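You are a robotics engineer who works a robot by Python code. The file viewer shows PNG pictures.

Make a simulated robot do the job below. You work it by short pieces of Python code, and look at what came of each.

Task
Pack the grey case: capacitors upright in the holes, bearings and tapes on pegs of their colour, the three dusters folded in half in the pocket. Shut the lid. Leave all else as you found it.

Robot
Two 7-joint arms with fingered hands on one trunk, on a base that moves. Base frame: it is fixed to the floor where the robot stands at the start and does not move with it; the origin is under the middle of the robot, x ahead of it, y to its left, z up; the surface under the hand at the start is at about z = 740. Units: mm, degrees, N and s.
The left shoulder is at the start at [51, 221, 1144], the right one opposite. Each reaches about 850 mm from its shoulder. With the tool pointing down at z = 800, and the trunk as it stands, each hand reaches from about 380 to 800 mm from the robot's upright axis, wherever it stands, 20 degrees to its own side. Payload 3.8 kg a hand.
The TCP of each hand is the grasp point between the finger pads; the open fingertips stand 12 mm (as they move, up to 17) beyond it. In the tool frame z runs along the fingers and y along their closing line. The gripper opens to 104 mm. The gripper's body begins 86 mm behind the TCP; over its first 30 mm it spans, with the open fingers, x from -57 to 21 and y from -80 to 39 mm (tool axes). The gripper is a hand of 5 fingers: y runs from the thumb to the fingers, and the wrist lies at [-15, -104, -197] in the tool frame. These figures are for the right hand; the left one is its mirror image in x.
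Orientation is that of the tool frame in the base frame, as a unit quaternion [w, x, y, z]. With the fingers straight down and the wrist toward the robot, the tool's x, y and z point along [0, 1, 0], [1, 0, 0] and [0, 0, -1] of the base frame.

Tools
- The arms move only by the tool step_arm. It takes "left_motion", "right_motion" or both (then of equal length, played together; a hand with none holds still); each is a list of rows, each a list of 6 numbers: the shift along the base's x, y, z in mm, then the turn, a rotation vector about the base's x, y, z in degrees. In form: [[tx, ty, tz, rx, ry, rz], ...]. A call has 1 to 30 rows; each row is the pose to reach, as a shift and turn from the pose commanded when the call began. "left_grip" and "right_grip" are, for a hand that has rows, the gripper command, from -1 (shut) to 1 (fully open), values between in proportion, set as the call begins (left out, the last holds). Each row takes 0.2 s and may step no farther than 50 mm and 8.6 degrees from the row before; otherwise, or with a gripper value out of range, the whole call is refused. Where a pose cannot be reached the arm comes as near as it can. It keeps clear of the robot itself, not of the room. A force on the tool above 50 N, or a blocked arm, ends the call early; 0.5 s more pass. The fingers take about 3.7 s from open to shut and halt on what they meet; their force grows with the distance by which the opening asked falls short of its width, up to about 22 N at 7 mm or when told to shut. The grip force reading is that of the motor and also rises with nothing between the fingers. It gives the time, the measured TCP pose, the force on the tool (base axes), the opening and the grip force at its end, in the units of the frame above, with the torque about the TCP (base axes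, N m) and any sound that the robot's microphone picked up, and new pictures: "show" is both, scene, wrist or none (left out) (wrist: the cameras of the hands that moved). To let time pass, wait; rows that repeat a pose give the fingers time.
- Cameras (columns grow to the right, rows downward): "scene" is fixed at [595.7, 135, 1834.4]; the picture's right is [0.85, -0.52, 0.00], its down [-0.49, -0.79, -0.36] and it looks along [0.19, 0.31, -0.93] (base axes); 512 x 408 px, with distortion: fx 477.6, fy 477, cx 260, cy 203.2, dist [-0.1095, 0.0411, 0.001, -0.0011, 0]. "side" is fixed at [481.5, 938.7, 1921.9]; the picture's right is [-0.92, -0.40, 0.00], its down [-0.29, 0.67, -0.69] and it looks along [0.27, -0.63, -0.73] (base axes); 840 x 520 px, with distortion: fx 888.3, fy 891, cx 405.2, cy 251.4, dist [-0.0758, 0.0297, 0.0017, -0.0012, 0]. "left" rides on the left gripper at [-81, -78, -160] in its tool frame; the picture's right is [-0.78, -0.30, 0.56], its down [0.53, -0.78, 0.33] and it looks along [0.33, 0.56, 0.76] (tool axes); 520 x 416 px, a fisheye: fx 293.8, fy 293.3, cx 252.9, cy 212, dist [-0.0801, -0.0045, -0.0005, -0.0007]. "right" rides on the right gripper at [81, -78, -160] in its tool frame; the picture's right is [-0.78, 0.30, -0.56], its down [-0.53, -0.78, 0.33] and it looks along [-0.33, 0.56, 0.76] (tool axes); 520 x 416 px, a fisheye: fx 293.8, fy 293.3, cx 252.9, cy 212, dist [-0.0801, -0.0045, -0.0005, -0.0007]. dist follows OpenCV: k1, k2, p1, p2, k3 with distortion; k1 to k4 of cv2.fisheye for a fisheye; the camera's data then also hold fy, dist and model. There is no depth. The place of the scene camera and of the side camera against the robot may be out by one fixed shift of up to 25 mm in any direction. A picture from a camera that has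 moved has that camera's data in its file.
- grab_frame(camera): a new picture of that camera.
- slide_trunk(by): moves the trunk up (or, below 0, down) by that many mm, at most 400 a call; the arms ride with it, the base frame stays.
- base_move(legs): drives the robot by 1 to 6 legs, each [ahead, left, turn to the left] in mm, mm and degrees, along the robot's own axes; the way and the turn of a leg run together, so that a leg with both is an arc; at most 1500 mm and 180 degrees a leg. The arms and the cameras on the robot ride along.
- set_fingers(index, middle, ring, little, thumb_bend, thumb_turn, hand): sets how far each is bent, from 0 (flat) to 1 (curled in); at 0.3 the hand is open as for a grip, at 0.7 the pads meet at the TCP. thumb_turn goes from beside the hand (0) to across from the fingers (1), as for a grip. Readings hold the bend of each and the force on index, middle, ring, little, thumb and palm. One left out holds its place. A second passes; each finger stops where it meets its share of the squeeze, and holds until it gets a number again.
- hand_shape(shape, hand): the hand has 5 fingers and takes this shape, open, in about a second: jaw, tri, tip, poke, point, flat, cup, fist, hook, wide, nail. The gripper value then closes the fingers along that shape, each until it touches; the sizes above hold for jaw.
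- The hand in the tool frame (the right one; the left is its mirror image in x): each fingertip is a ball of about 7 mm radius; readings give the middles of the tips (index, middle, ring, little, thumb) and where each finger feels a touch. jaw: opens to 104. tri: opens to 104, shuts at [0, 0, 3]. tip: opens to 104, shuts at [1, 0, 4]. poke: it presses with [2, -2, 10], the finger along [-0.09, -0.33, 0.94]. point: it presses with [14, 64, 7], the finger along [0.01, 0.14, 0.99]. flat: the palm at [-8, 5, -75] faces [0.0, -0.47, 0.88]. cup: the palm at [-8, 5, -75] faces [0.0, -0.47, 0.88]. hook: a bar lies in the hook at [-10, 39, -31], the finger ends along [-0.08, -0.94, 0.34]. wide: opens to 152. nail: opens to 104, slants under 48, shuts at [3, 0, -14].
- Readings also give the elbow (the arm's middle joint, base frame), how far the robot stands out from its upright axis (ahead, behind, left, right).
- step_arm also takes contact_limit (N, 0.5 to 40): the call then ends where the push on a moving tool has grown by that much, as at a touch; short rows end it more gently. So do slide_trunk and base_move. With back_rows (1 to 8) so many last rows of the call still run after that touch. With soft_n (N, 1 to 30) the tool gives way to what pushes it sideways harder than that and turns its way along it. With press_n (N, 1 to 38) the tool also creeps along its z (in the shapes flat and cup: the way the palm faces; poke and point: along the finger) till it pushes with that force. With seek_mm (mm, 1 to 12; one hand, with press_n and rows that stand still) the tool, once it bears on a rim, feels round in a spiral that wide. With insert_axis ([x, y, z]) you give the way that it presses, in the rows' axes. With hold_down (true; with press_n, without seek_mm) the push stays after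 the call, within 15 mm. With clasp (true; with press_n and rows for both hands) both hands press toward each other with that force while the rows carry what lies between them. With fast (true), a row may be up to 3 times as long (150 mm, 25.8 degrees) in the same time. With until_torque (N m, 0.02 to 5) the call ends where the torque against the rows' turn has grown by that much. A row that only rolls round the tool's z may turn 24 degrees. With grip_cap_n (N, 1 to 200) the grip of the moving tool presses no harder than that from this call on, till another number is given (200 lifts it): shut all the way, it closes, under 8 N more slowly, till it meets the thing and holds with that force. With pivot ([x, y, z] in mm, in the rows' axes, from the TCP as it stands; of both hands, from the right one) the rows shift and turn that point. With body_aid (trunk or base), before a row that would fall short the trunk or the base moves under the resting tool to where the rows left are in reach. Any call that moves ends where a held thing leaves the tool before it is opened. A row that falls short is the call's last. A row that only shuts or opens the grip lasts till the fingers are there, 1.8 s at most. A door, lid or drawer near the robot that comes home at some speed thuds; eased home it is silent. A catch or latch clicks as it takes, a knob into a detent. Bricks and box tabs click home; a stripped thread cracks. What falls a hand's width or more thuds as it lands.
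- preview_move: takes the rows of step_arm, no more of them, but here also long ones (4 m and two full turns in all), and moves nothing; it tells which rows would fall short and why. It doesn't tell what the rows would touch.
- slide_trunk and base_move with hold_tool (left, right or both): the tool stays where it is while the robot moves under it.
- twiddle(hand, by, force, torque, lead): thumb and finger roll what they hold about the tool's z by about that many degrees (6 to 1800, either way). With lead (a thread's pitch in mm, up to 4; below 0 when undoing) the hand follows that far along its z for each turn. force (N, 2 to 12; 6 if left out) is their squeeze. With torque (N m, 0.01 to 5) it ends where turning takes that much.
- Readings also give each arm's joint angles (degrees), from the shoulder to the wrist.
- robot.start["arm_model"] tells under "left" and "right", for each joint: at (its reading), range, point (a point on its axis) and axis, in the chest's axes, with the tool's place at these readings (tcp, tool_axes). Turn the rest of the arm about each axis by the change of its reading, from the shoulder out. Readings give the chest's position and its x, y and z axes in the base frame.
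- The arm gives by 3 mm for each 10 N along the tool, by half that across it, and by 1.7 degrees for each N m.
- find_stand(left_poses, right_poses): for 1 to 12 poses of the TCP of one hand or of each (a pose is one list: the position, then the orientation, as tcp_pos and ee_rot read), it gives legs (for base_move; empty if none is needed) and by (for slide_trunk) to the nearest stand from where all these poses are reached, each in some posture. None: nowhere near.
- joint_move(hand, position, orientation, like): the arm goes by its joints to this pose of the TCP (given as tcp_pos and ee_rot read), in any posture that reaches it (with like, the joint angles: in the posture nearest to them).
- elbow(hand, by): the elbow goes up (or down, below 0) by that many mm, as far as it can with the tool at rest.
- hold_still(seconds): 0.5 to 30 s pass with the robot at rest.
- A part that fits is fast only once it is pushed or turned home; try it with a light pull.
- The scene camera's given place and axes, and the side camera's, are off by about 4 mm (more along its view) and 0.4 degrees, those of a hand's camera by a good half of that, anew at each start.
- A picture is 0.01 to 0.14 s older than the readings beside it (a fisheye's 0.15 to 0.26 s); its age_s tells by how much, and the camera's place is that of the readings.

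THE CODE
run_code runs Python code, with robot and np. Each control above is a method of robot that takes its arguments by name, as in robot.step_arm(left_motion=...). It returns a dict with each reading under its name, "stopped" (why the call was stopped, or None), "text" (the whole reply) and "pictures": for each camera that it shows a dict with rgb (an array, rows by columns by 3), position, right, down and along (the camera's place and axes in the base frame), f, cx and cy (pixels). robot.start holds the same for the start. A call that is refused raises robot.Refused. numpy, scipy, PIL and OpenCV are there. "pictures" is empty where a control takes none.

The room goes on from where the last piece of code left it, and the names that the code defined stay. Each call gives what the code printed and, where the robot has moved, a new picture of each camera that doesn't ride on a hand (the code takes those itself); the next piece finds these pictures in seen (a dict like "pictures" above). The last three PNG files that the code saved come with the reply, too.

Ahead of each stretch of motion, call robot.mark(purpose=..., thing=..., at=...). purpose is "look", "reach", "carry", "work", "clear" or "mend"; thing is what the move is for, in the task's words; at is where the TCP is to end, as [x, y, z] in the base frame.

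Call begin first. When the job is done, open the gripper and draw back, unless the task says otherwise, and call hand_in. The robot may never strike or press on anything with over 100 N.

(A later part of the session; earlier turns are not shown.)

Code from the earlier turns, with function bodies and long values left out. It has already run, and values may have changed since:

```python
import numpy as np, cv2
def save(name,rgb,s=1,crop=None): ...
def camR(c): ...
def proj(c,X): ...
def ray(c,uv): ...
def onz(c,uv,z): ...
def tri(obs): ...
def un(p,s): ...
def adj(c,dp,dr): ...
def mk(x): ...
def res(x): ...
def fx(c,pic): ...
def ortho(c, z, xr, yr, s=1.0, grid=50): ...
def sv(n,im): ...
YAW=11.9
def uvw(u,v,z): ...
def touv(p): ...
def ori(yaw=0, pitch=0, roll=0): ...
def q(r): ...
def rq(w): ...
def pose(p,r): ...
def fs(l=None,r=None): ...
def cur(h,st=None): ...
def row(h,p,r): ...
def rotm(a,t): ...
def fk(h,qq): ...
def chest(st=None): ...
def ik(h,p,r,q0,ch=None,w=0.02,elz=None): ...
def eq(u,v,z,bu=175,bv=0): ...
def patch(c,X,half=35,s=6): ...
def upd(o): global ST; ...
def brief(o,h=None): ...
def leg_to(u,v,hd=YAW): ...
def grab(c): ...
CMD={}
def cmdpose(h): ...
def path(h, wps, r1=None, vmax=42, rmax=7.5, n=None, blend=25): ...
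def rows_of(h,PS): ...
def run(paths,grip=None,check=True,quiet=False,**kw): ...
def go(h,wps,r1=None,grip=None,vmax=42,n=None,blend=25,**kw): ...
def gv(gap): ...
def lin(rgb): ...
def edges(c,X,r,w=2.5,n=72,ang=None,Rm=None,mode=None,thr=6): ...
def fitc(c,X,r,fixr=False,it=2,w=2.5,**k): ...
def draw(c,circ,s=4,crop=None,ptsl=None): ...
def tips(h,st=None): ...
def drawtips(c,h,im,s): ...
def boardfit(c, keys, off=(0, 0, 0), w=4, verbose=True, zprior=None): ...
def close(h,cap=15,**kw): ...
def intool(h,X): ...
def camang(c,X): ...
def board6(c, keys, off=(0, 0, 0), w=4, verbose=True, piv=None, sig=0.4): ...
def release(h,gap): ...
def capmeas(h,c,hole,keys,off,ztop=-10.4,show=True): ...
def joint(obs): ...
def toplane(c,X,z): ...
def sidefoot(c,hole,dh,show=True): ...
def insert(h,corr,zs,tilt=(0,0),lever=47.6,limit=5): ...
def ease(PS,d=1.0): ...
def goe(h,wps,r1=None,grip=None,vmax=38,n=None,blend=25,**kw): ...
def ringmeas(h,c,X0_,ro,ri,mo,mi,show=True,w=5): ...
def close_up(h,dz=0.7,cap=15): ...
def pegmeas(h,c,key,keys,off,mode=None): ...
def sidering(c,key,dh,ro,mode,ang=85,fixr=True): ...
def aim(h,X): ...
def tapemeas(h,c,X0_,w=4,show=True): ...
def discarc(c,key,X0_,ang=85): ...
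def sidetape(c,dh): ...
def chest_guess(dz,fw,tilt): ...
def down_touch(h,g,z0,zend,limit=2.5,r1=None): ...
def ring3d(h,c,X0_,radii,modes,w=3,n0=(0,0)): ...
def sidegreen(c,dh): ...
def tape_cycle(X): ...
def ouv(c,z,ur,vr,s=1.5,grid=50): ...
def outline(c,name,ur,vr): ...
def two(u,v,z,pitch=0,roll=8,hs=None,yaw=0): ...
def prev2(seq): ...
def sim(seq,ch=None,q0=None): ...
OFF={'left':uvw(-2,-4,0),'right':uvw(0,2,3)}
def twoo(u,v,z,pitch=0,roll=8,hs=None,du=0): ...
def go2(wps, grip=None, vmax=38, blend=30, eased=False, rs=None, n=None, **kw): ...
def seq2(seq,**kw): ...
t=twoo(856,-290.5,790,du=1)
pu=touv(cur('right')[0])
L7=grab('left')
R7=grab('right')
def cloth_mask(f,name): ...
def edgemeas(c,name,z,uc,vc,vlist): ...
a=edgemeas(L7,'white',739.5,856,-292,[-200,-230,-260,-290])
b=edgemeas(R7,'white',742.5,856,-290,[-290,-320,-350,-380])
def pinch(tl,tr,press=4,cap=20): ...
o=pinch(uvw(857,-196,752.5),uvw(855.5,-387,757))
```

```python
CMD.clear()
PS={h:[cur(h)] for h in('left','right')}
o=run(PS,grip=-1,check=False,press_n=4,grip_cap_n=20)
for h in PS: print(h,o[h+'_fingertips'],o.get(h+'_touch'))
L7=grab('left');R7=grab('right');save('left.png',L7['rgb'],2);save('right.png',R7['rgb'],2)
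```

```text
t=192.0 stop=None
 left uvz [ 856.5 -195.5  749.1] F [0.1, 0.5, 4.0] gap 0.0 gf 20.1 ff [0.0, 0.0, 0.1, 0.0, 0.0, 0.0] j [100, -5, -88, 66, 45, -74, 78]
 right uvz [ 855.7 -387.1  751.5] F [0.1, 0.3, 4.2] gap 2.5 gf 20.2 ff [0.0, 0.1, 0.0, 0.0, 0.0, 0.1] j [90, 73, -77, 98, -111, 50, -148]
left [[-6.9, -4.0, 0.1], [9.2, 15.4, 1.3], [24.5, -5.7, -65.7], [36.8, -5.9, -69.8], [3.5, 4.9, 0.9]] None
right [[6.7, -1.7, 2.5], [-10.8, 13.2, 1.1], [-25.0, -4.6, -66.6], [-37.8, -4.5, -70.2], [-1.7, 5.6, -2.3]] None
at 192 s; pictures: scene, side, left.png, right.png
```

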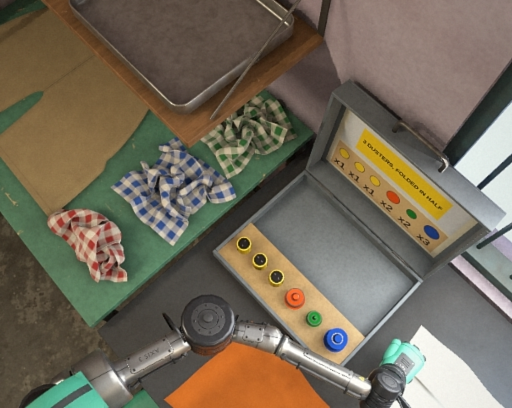

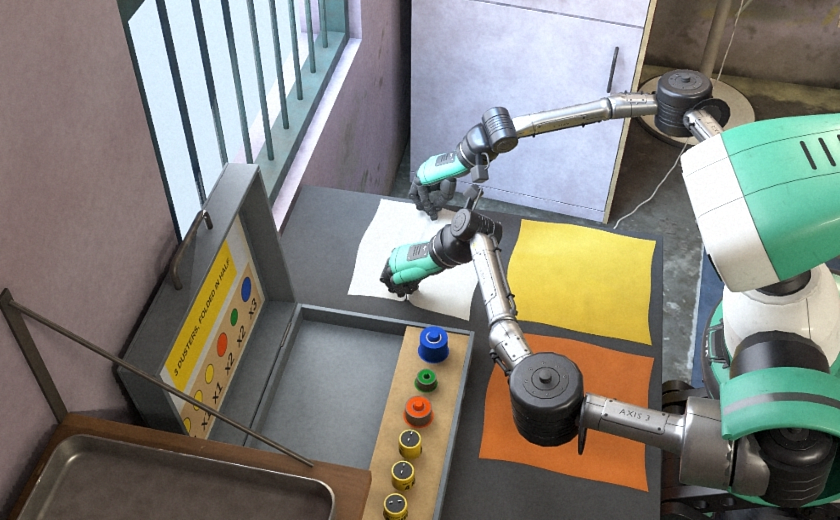

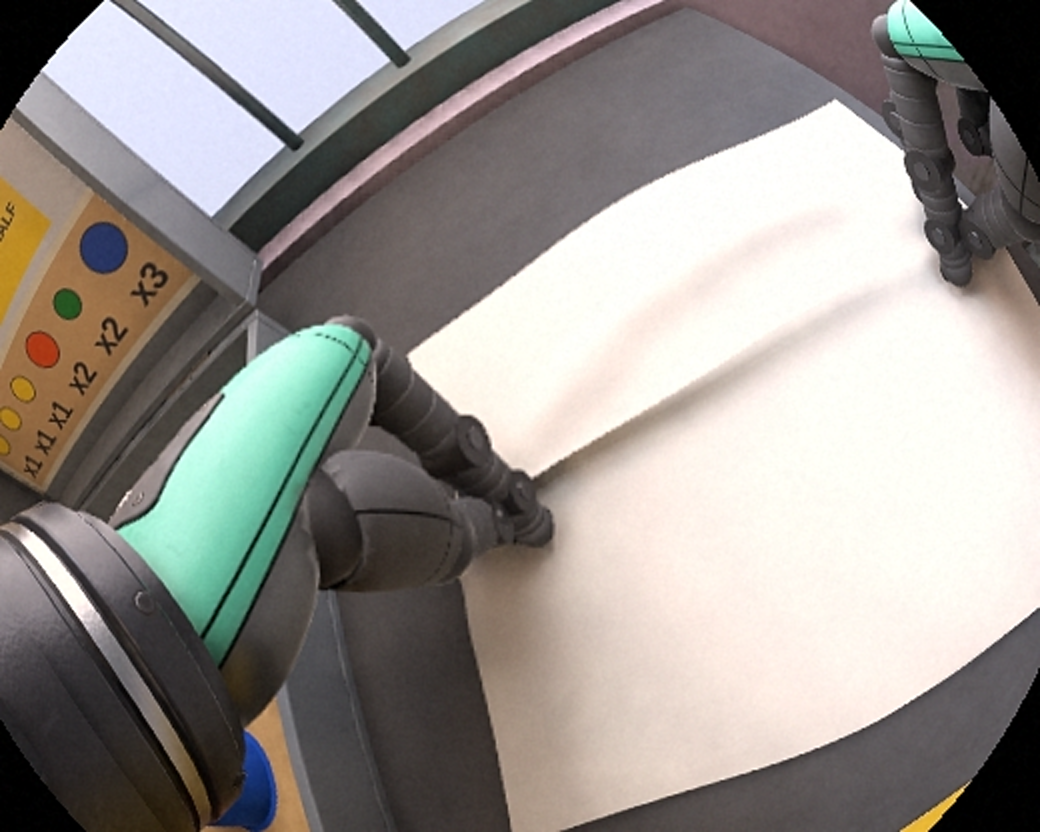

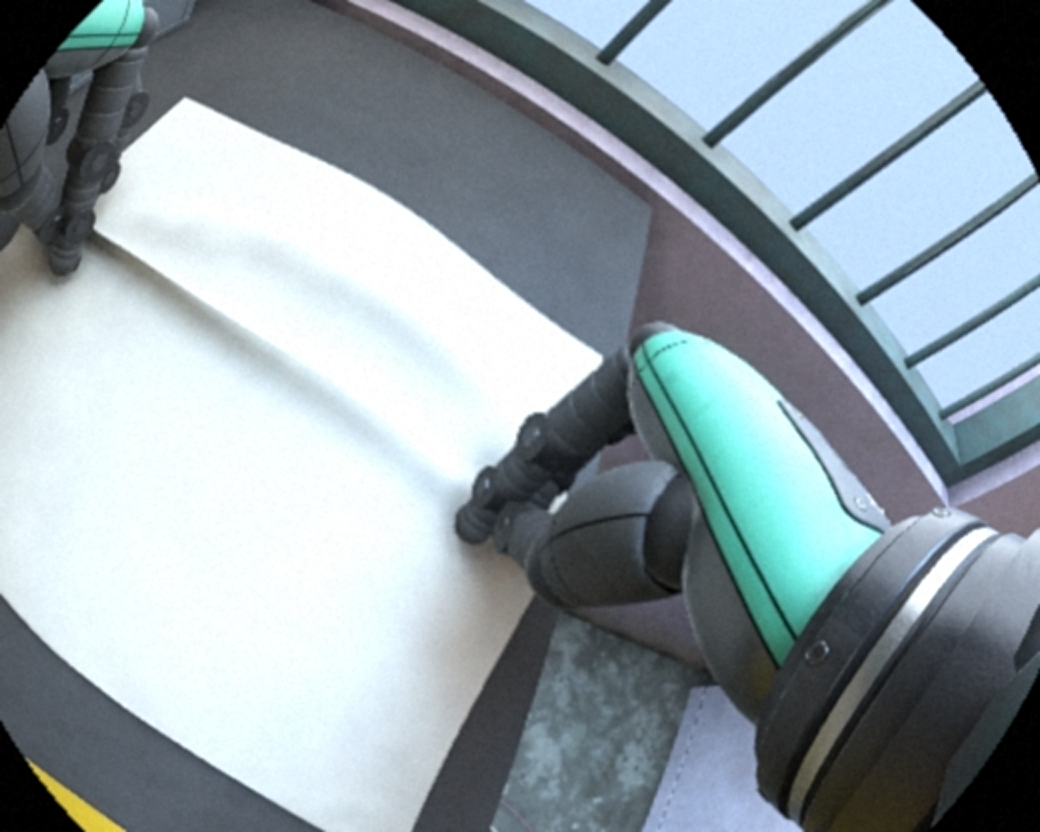

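```python
a=edgemeas(L7,'white',739.5,856,-292,[-215,-230,-260,-290]);b=edgemeas(R7,'white',742.5,856,-290,[-290,-320,-350,-370])
robot.mark(purpose='work',thing='white duster',at=[float(a) for a in uvw(856,-387,900)])
CMD.clear()
def lift2(dzs,du=0):
    PS={}
    for h in('left','right'):
        p,rr=cmdpose(h);PS[h]=[(p+uvw(du*d/dzs[-1],0,d),rr) for d in dzs]
    return run(PS)
o=lift2([6,18,36,58,82,106,128,142,145])
for h in('left','right'): print(h,o[h+'_fingertips'])
L7=grab('left');R7=grab('right');save('left.png',L7['rgb'],2);save('right.png',R7['rgb'],2)
S9=grab('side');save('b.png',S9['rgb'],5,(330,130,530,330))
```

```text
v -215  u 755..970 mid 862.2 len 214
  v -230  u 753..971 mid 862.0 len 218
  v -260  u 749..974 mid 861.2 len 224
  v -290  u 746..974 mid 860.2 len 228
  u 826  v -392..-190
  u 841  v -383..-195
  u 856  v -375..-206
  v -290  u 750..976 mid 863.0 len 227
  v -320  u 748..974 mid 860.8 len 226
  v -350  u 744..968 mid 856.0 len 225
  v -370  u 740..966 mid 853.0 len 227
  u 826  v -406..-192
  u 841  v -391..-190
  u 856  v -374..-208
t=193.0 stop=stopped in row 4 (right hand): the held thing left the tool; the commanded pose is now the measured one
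 left uvz [ 856.3 -196.2  783.3] F [0.2, 0.0, -0.5] gap 0.0 gf 20.1 ff [0.0, 0.0, 0.1, 0.1, 0.1, 0.0] j [102, -5, -86, 67, 47, -77, 76]
 right uvz [ 855.6 -386.9  787.1] F [0.6, -0.1, 0.4] gap 0.0 gf 0.1 ff [0.0, 0.0, 0.0, 0.0, 0.0, 0.0] j [92, 74, -74, 99, -109, 55, -149]
left [[-6.9, -4.0, 0.1], [9.2, 15.4, 1.3], [24.9, -4.2, -65.7], [36.8, -4.6, -69.7], [3.5, 4.9, 0.9]]
right [[8.3, 0.7, 2.4], [-8.2, 13.8, 3.2], [-25.5, -7.1, -56.5], [-36.7, -8.6, -63.1], [-2.8, 0.8, 0.7]]
at 194 s; pictures: scene, side, left.png, right.png, b.png
```

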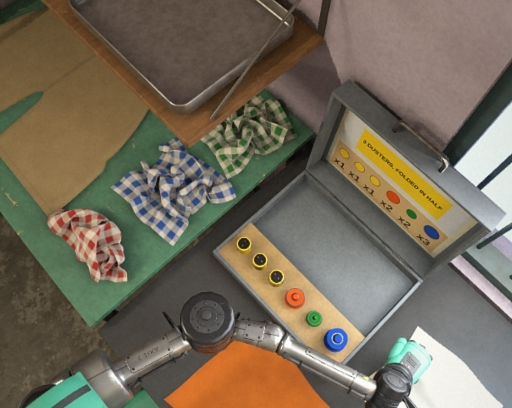

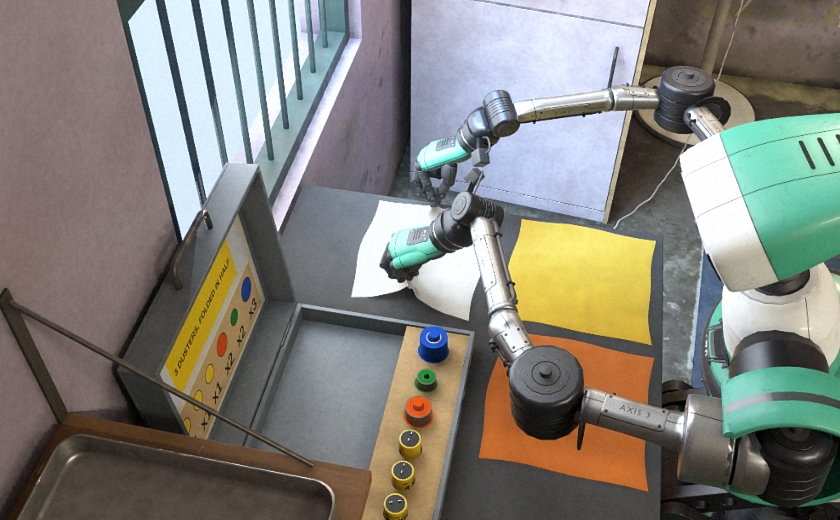

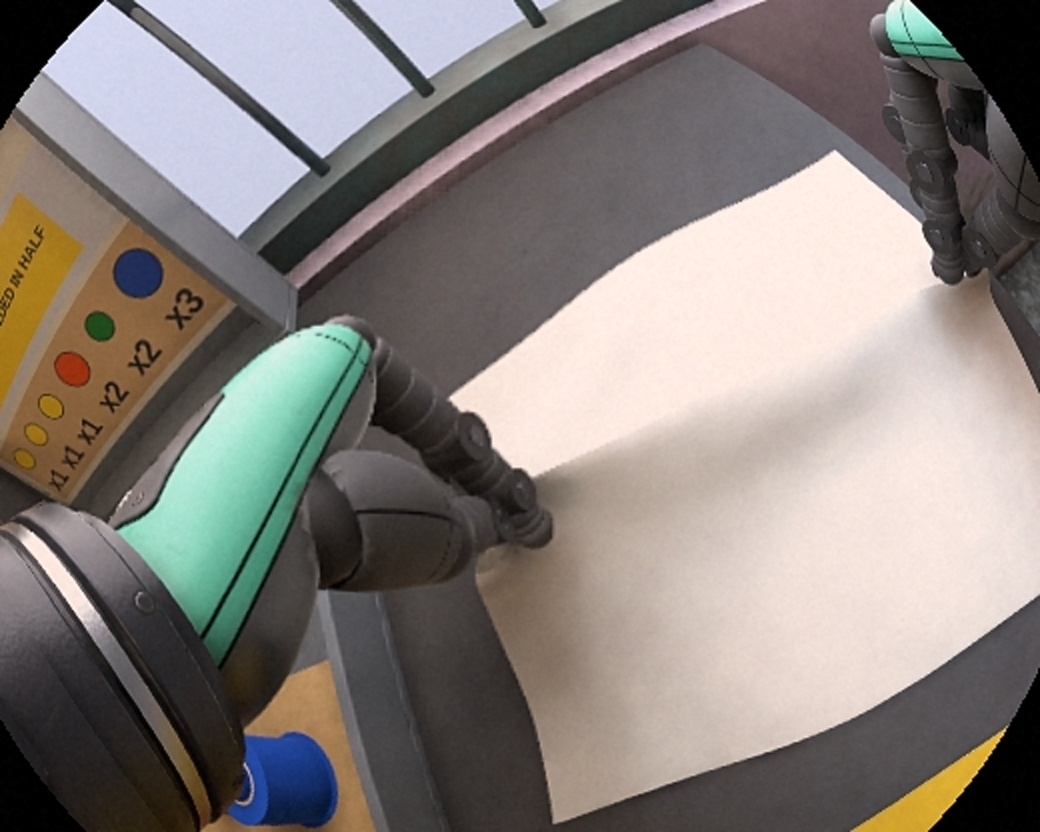

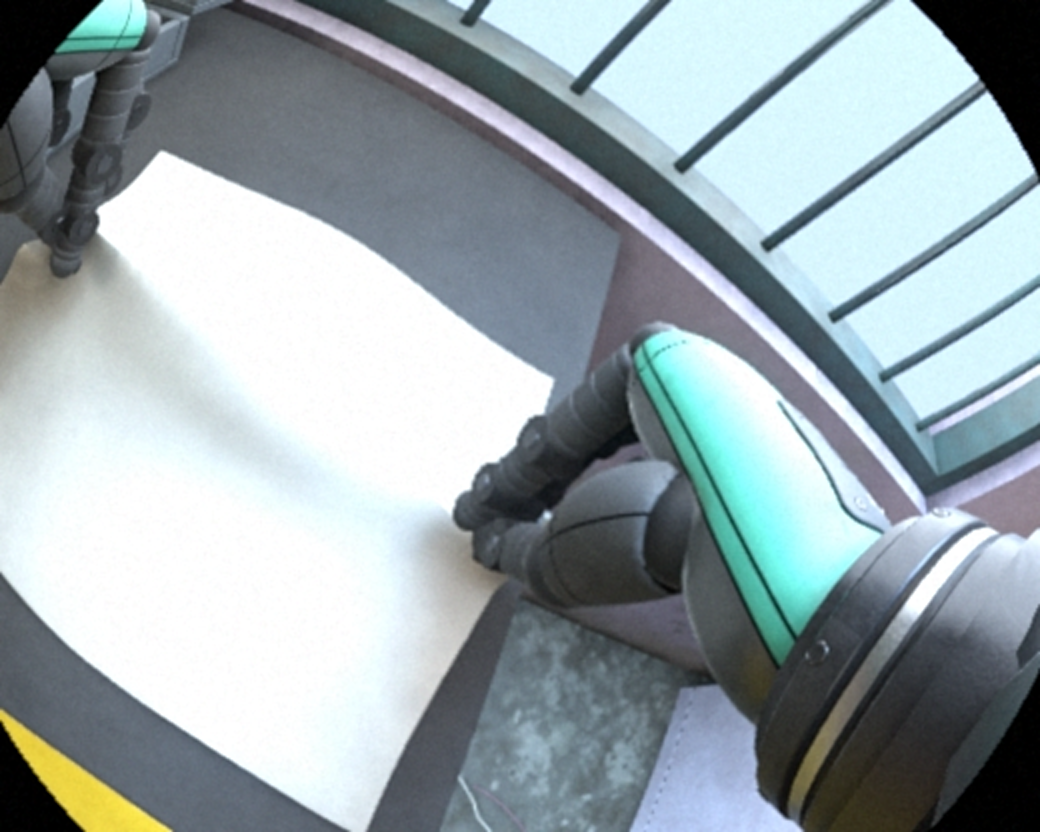

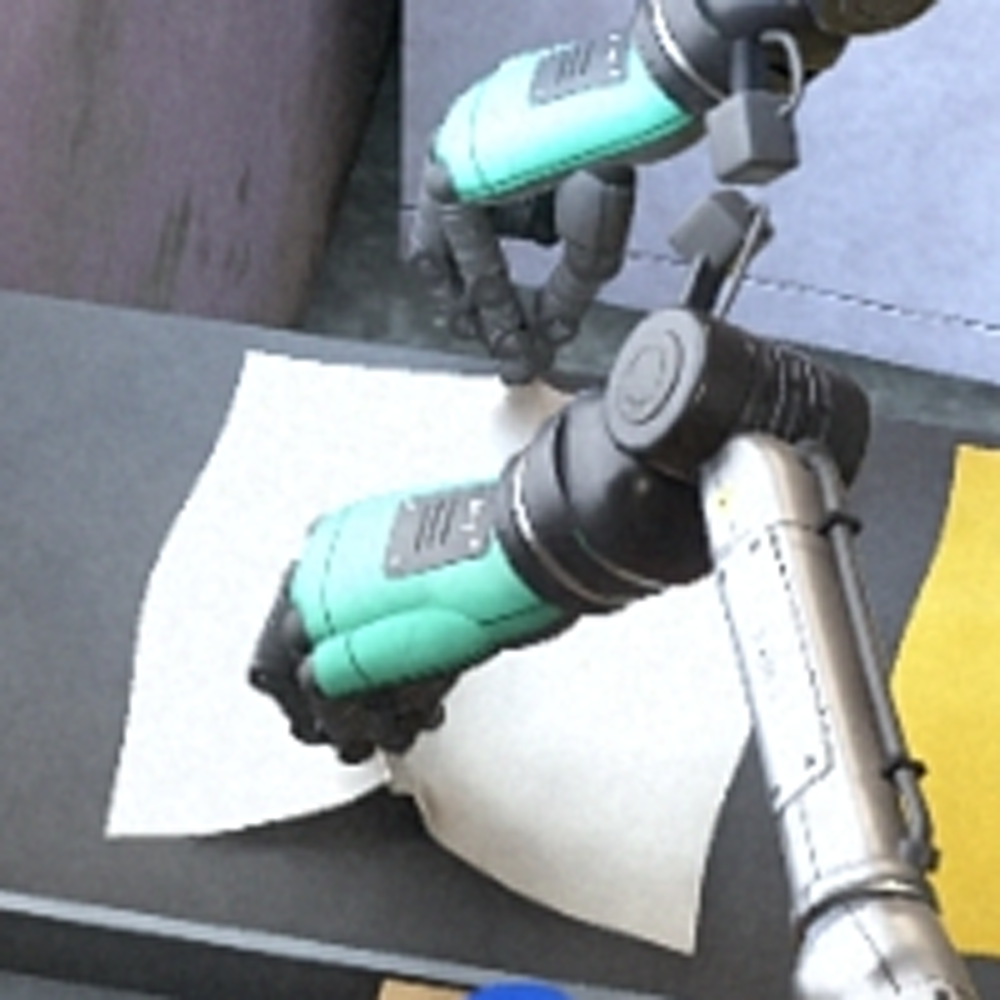

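```python
print(o['text'])
L7=grab('left');R7=grab('right');S9=grab('side')
def boost(im,g=1.0): return (255*(im/255.)**g).astype(np.uint8)
save('left.png',L7['rgb'],8,(410,70,520,190));save('right.png',R7['rgb'],7,(190,210,320,340));save('b.png',S9['rgb'],14,(405,175,465,230))
```

```text
time_s: 193.0
left_tcp_pos: [878.4, -15.4, 783.3]
left_ee_rot: [0.03, 0.631, 0.775, -0.016]
left_contact_force: [0.2, 0.0, -0.5]
left_torque: [-0.02, -0.02, -0.03]
left_finger_gap: 0.0
left_grasp_force: 20.1
left_shape: tri
left_bend: [0.73, 0.64, 1.0, 1.0, 0.7, 1.0]
left_finger forces: [0.0, 0.0, 0.1, 0.1, 0.1, 0.0]
left_fingertips: [[-6.9, -4.0, 0.1], [9.2, 15.4, 1.3], [24.9, -4.2, -65.7], [36.8, -4.6, -69.7], [3.5, 4.9, 0.9]]
left_joint angles: [102.0, -5.0, -85.6, 66.8, 46.6, -77.3, 75.9]
left_elbow: [577.0, 257.9, 971.0]
right_tcp_pos: [917.0, -202.2, 787.1]
right_ee_rot: [-0.025, 0.631, 0.775, 0.029]
right_contact_force: [0.6, -0.1, 0.4]
right_torque: [-0.02, 0.1, 0.03]
right_finger_gap: 0.0
right_grasp_force: 0.1
right_shape: tri
right_bend: [0.71, 0.65, 0.96, 0.97, 0.7, 1.0]
right_finger forces: [0.0, 0.0, 0.0, 0.0, 0.0, 0.0]
right_fingertips: [[8.3, 0.7, 2.4], [-8.2, 13.8, 3.2], [-25.5, -7.1, -56.5], [-36.7, -8.6, -63.1], [-2.8, 0.8, 0.7]]
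right_joint angles: [92.3, 73.9, -74.3, 99.2, -109.0, 55.1, -149.1]
right_elbow: [537.1, -424.8, 979.9]
left joints allow a turn about the tool's z of: [100.0, -30.0]
right joints allow a turn about the tool's z of: [150.0, -10.0]
trunk travel left (down, up): [-102.0, 355.0]
robot x, y, heading: [231.7, 15.3, 11.7]
stands out: [680.0, 390.0, 310.0, 560.0]
chest position: [293.9, 28.3, 1015.5]
chest axes: [[0.9264, 0.1957, -0.3218], [-0.2067, 0.9784, 0.0], [0.3148, 0.0665, 0.9468]]
stopped in row 4 (right hand): the held thing left the tool; the commanded pose is now the measured one
at 194 s; pictures: left.png, right.png, b.png
```

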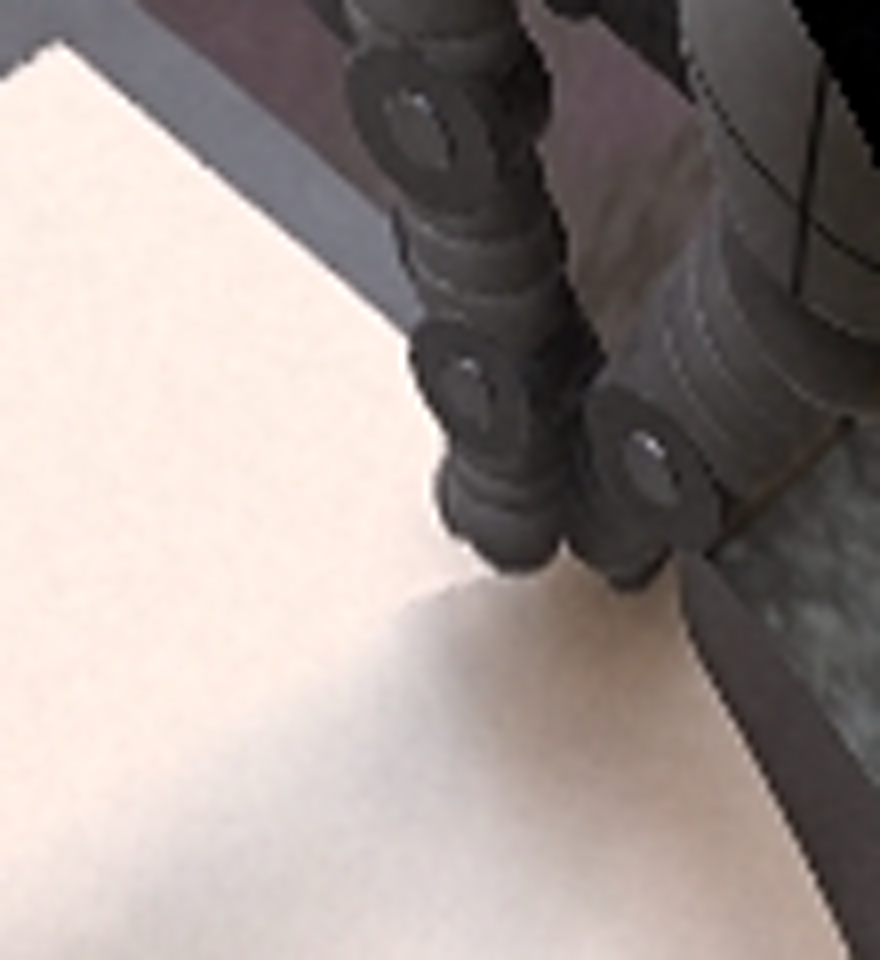

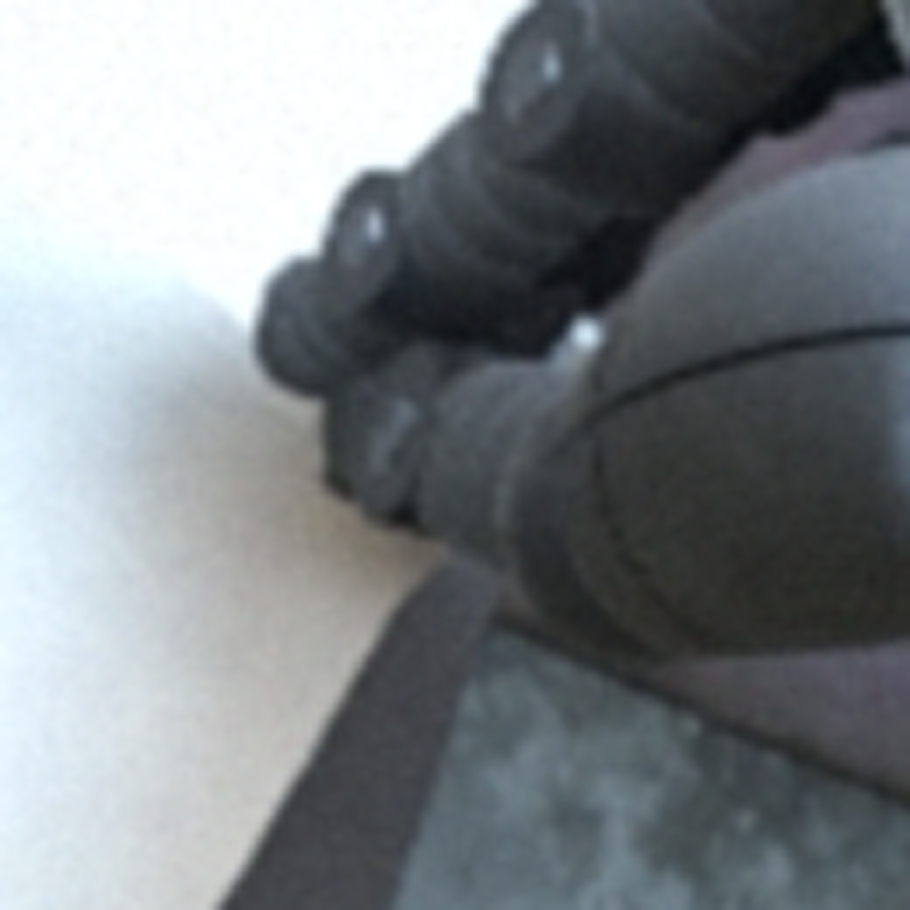

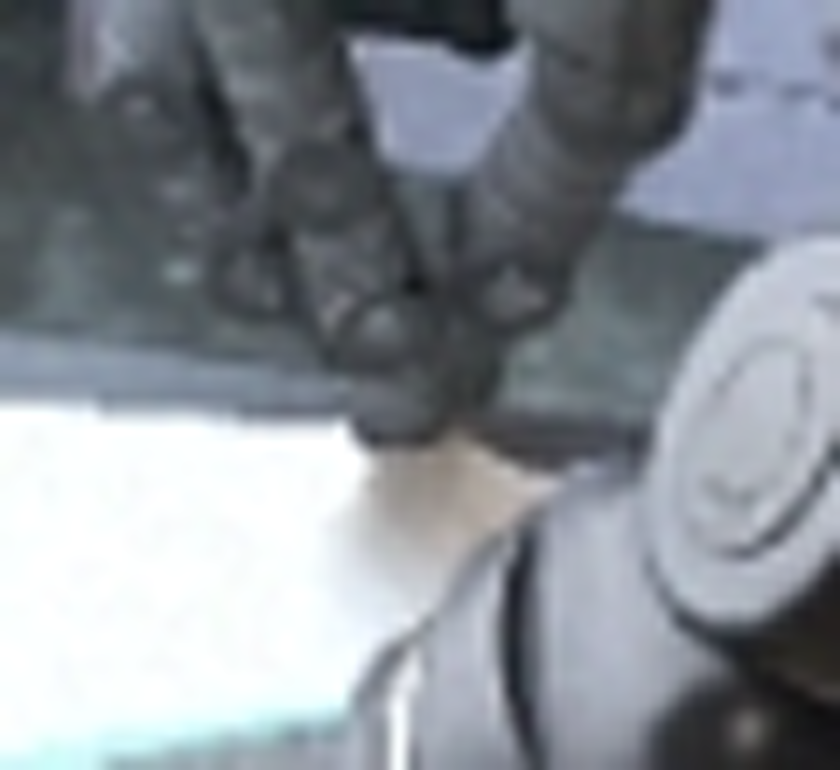

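```python
CMD.clear()
PS={h:[(cur(h)[0]+[0,0,d],cur(h)[1]) for d in(0,2,10,20,25,25.5)] for h in('left','right')}
o=run(PS,grip=-1,grip_cap_n=20)
for h in('left','right'): print(h,o[h+'_fingertips'])
L7=grab('left');R7=grab('right');save('left.png',L7['rgb'],2);save('right.png',R7['rgb'],2)
S9=grab('side');save('b.png',S9['rgb'],5,(330,130,530,330))
```

```text
t=195.5 stop=None
 left uvz [ 856.2 -196.8  809.1] F [0.7, -0.1, -0.5] gap 0.0 gf 20.5 ff [0.1, 0.0, 0.0, 0.1, 0.1, 0.0] j [107, -5, -87, 67, 52, -78, 76]
 right uvz [ 855.9 -387.1  813.3] F [0.1, -0.2, 0.1] gap 0.0 gf 3.0 ff [0.0, 0.1, 0.0, 0.0, 0.1, 0.0] j [94, 74, -72, 99, -107, 59, -150]
left [[-6.9, -4.0, 0.1], [9.2, 15.4, 1.3], [24.9, -4.2, -65.7], [36.8, -4.6, -69.7], [3.5, 4.9, 0.9]]
right [[9.5, -0.2, 2.5], [-7.2, 7.7, 3.5], [-25.4, -6.4, -60.2], [-37.3, -8.3, -66.0], [-1.9, -4.1, 3.6]]
at 199 s; pictures: scene, side, left.png, right.png, b.png
```

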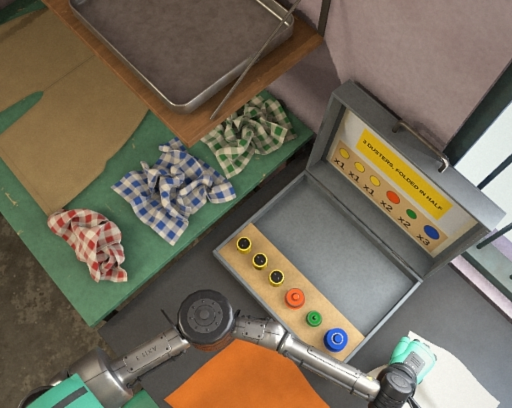

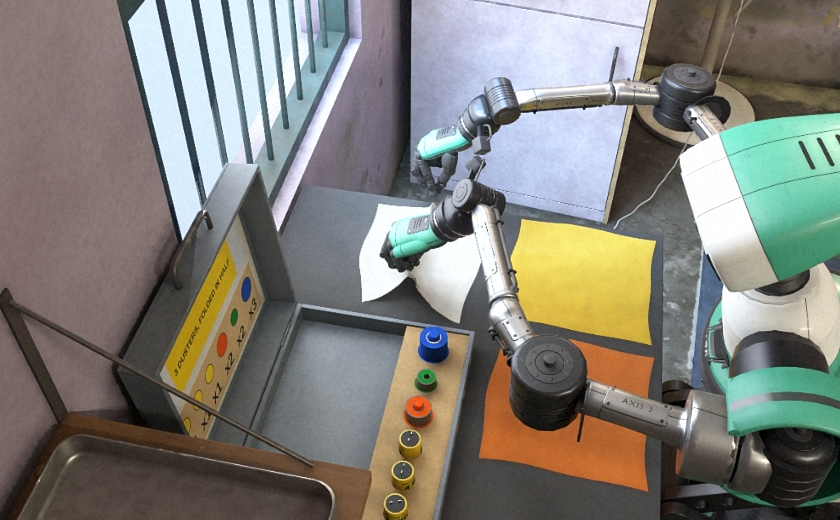

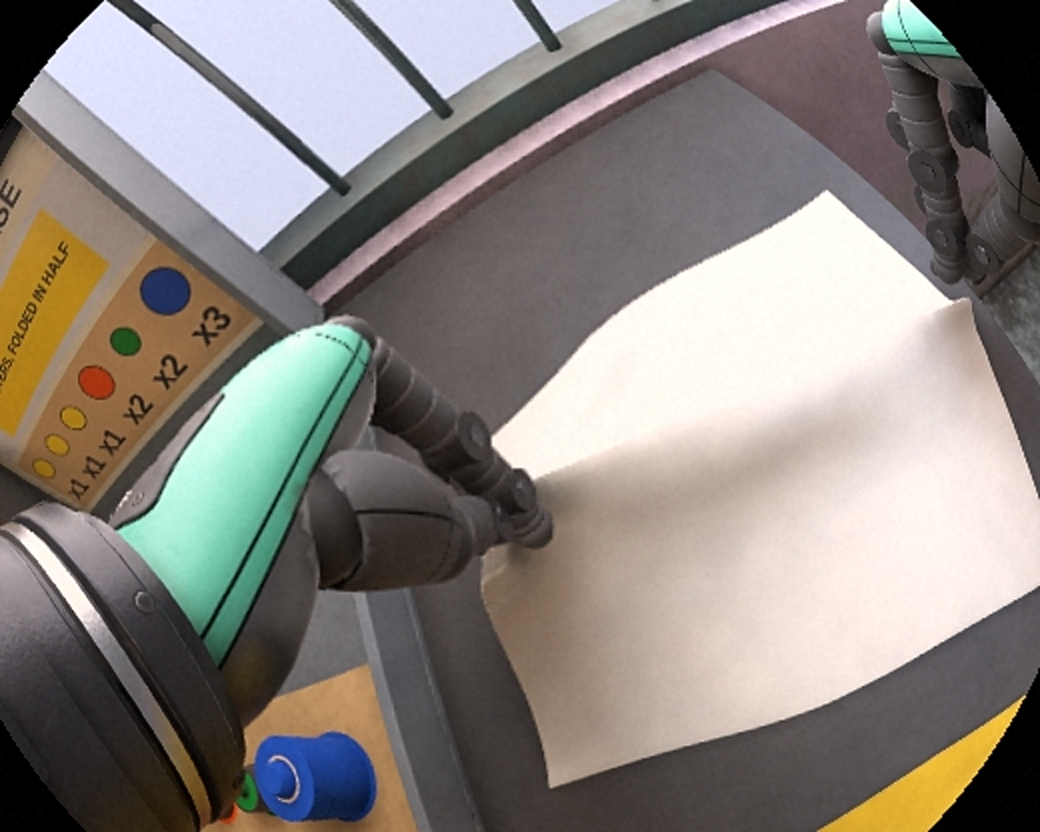

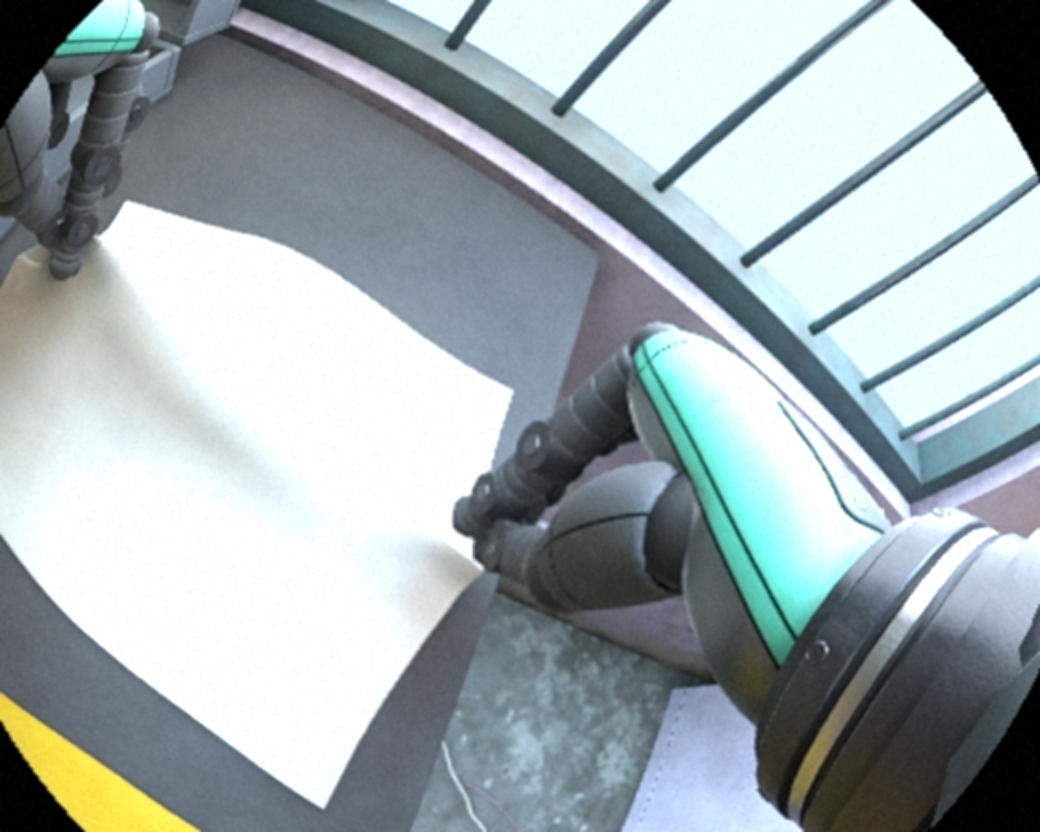

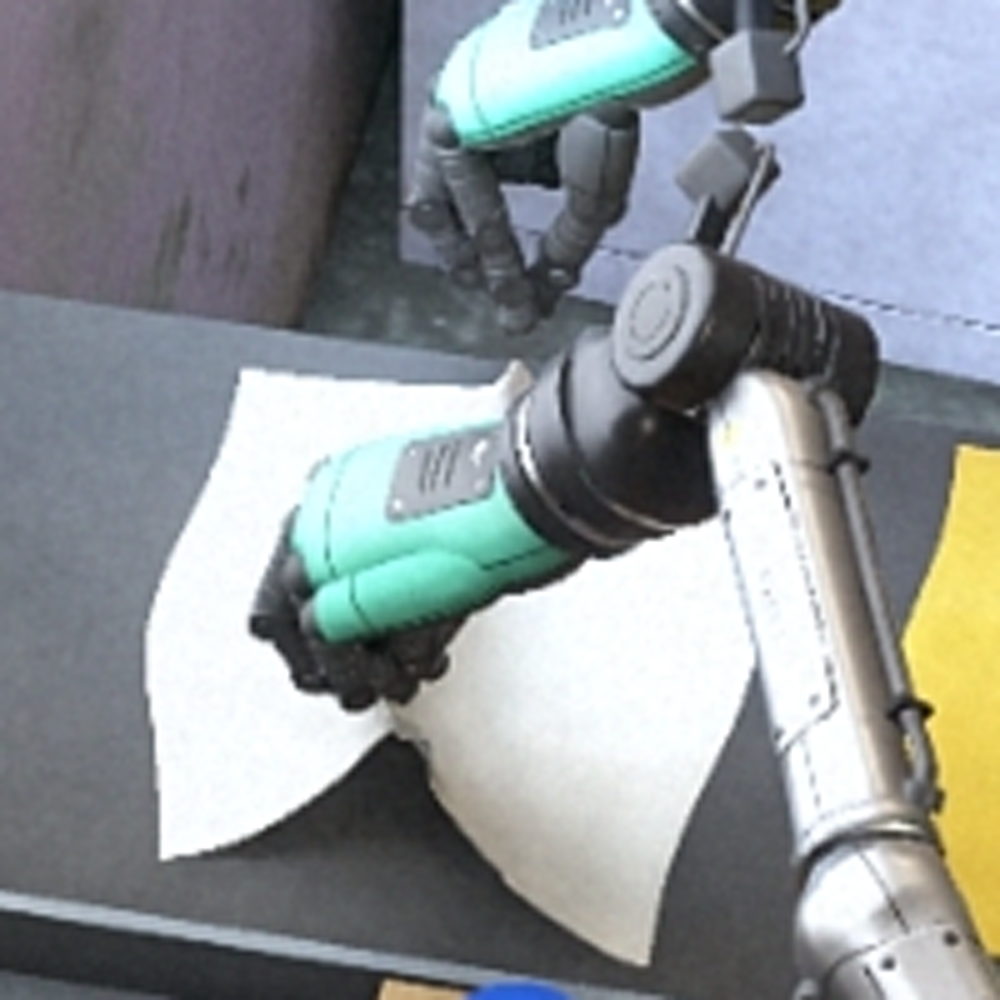

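```python
L7=grab('left');R7=grab('right');S9=grab('side')
Xp,e=tri([(L7,un((966,299),2)),(S9,np.array([330,130])+un((516,361),5))]);print(touv(Xp),e)
print(proj(R7,Xp))
sv('a.png',np.hstack([ouv(L7,739.5,(700,1010),(-440,-130),2.2)[0],ouv(R7,742.5,(700,1010),(-440,-130),2.2)[0]]))
save('left.png',L7['rgb'],8,(410,90,520,210))
```

```text
[ 860.8 -408.   754.8] [array([ 0.1, -1.5]), array([0.3, 0.6])]
[[236.6 286.8]]
at 202 s; pictures: a.png, left.png
```

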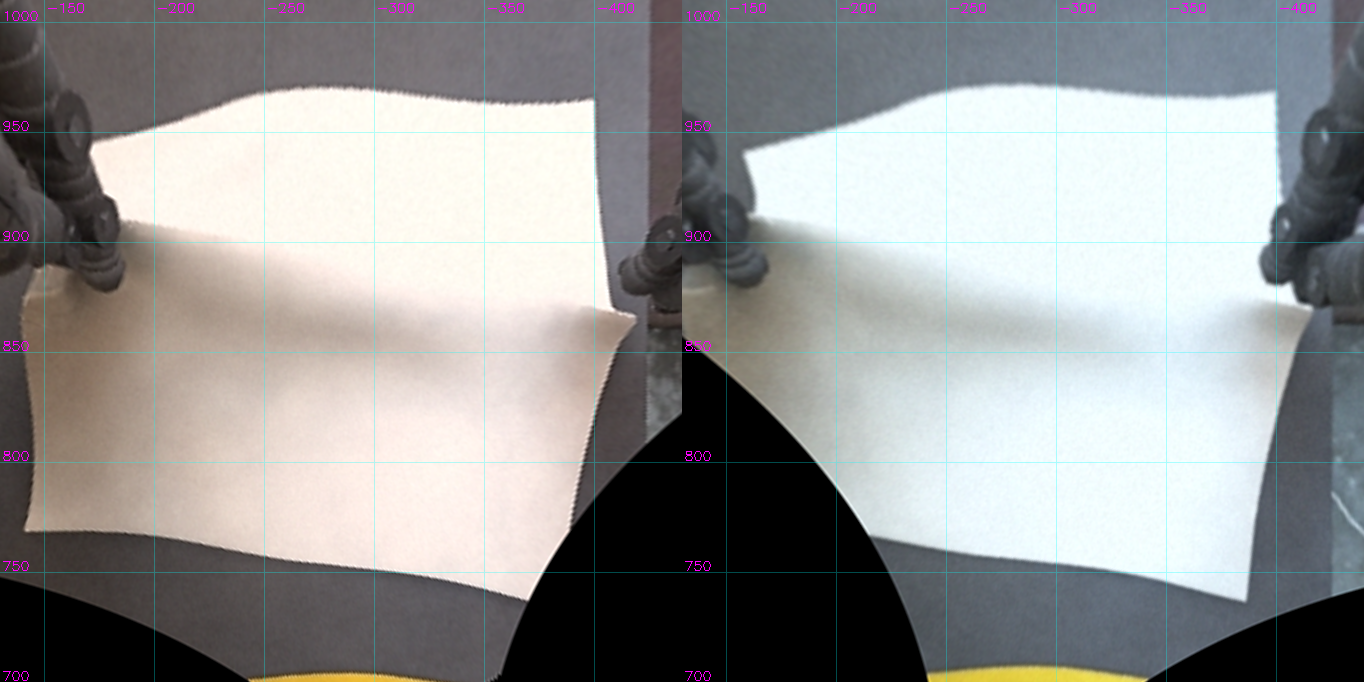

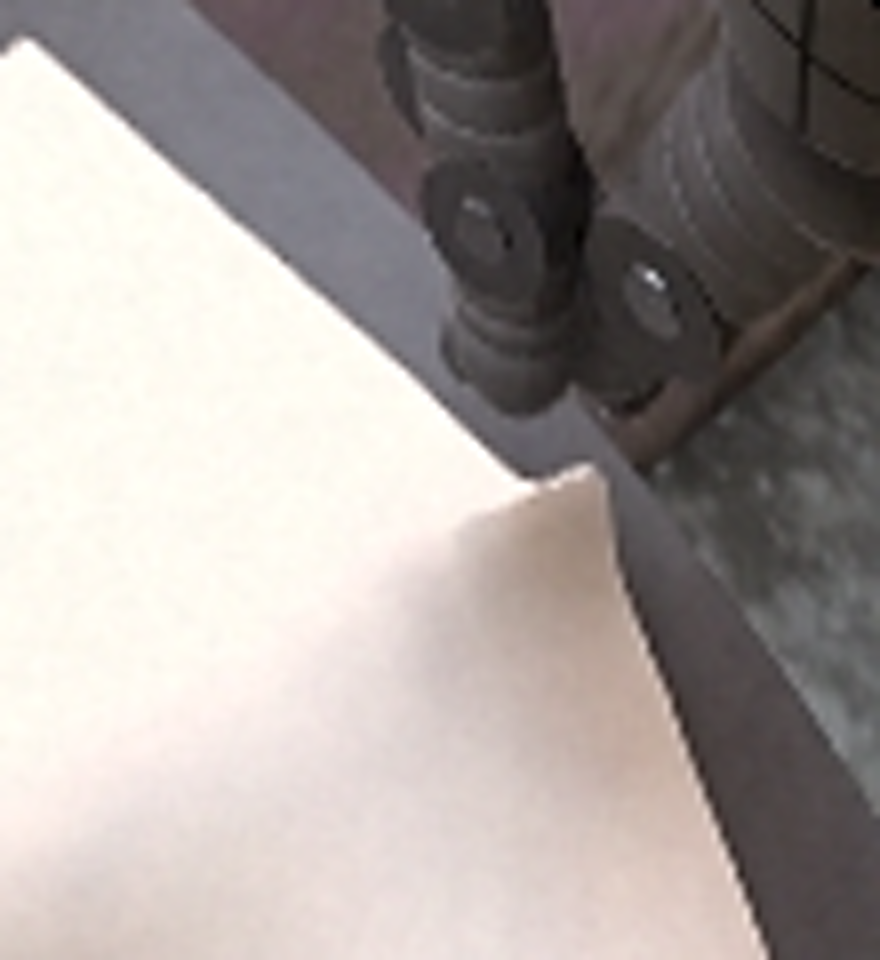

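```python
robot.mark(purpose='mend',thing='white duster',at=[float(a) for a in uvw(852,-380,754)])
o=upd(robot.hand_shape(shape='tip',hand='right'));print(o['right_fingertips'],o['right_finger_gap']);CMD.clear()
o=go('right',[uvw(852,-380,790),uvw(852,-380,762)],ori(YAW,0.5,6),grip=gv(48),n=9)
print(o['right_fingertips'])
R7=grab('right');save('right.png',R7['rgb'],2)
```

```text
[[3.3, 55.5, 4.4], [-9.5, -4.6, -46.2], [-24.7, -7.6, -55.7], [-36.0, -7.8, -63.2], [-0.8, -57.5, 2.0]] 97.1
t=205.3 stop=None
 right uvz [ 852.1 -380.2  761.3] F [0.3, 0.2, 0.0] gap 48.1 gf 0.1 ff [0.0, 0.0, 0.1, 0.1, 0.0, 0.1] j [89, 74, -75, 100, -110, 52, -148]
[[-0.1, 30.9, 3.4], [-8.8, -4.0, -46.8], [-25.3, -7.1, -54.8], [-36.7, -7.1, -61.7], [-0.4, -31.5, 3.0]]
at 205 s; pictures: scene, side, right.png
```

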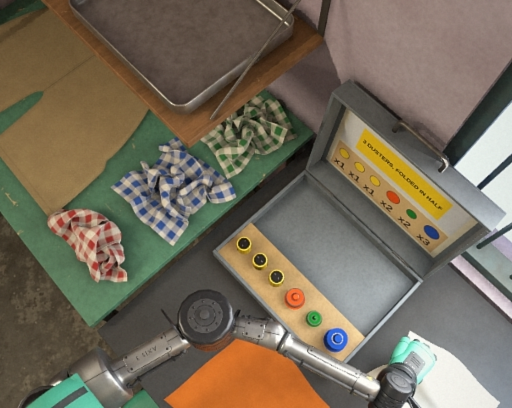

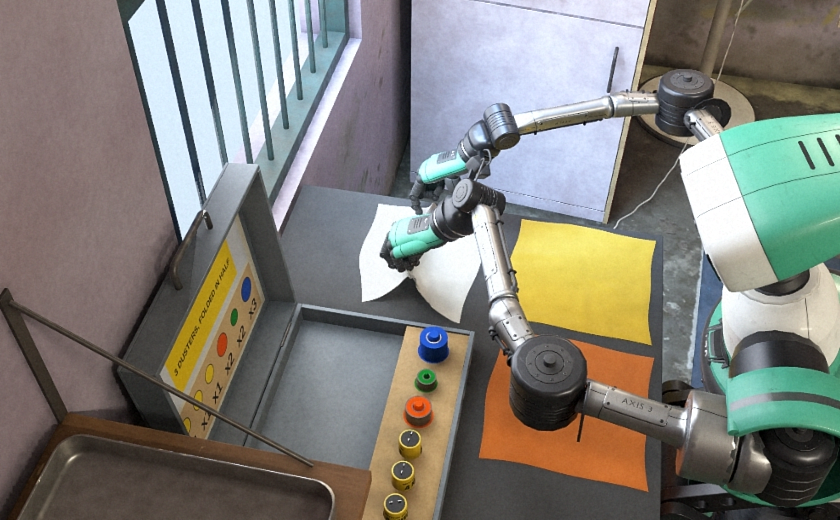

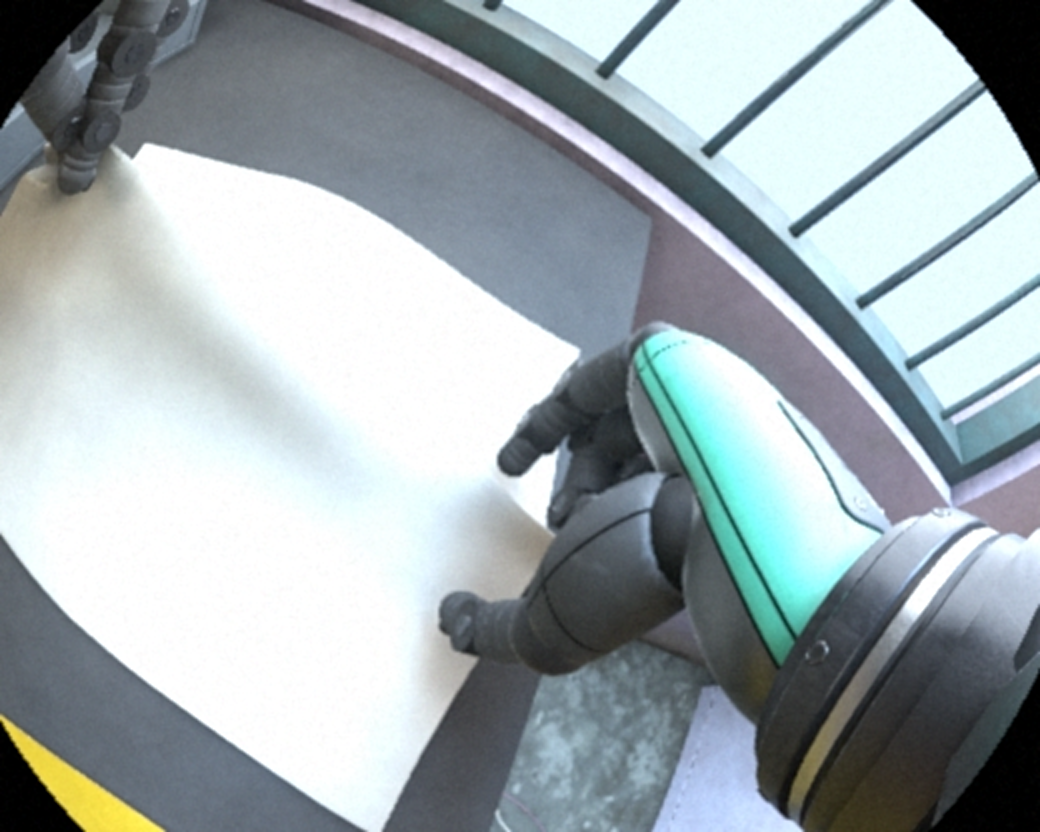

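```python
p,rr=cmdpose('right')
o=run({'right':[(p+[0,0,-5],rr)]*4},check=False,press_n=5)
o=run({'right':[cur('right')]},grip=-1,check=False,press_n=5,grip_cap_n=20);print(o['right_fingertips'])
R7=grab('right');L7=grab('left');save('right.png',R7['rgb'],2);save('left.png',L7['rgb'],8,(410,90,520,210))
sv('a.png',ouv(R7,742.5,(700,1010),(-440,-130),2.2)[0])
```

```text
t=206.4 stop=None
 right uvz [ 851.4 -379.7  753.6] F [0.6, -1.2, 7.0] gap 48.1 gf 0.0 ff [0.1, 0.0, 0.0, 0.0, 0.0, 0.1] j [88, 74, -75, 99, -110, 51, -148]
t=209.0 stop=None
 right uvz [ 851.3 -379.4  752.3] F [-0.6, -0.2, 3.3] gap 10.3 gf 19.9 ff [0.1, 0.0, 0.0, 0.1, 0.0, 0.1] j [88, 74, -75, 99, -110, 51, -148]
[[3.0, -2.2, 1.4], [-9.1, -4.0, -52.1], [-23.8, -6.7, -60.5], [-36.1, -8.3, -65.2], [0.9, -15.1, 0.7]]
at 209 s; pictures: scene, side, right.png, left.png, a.png
```

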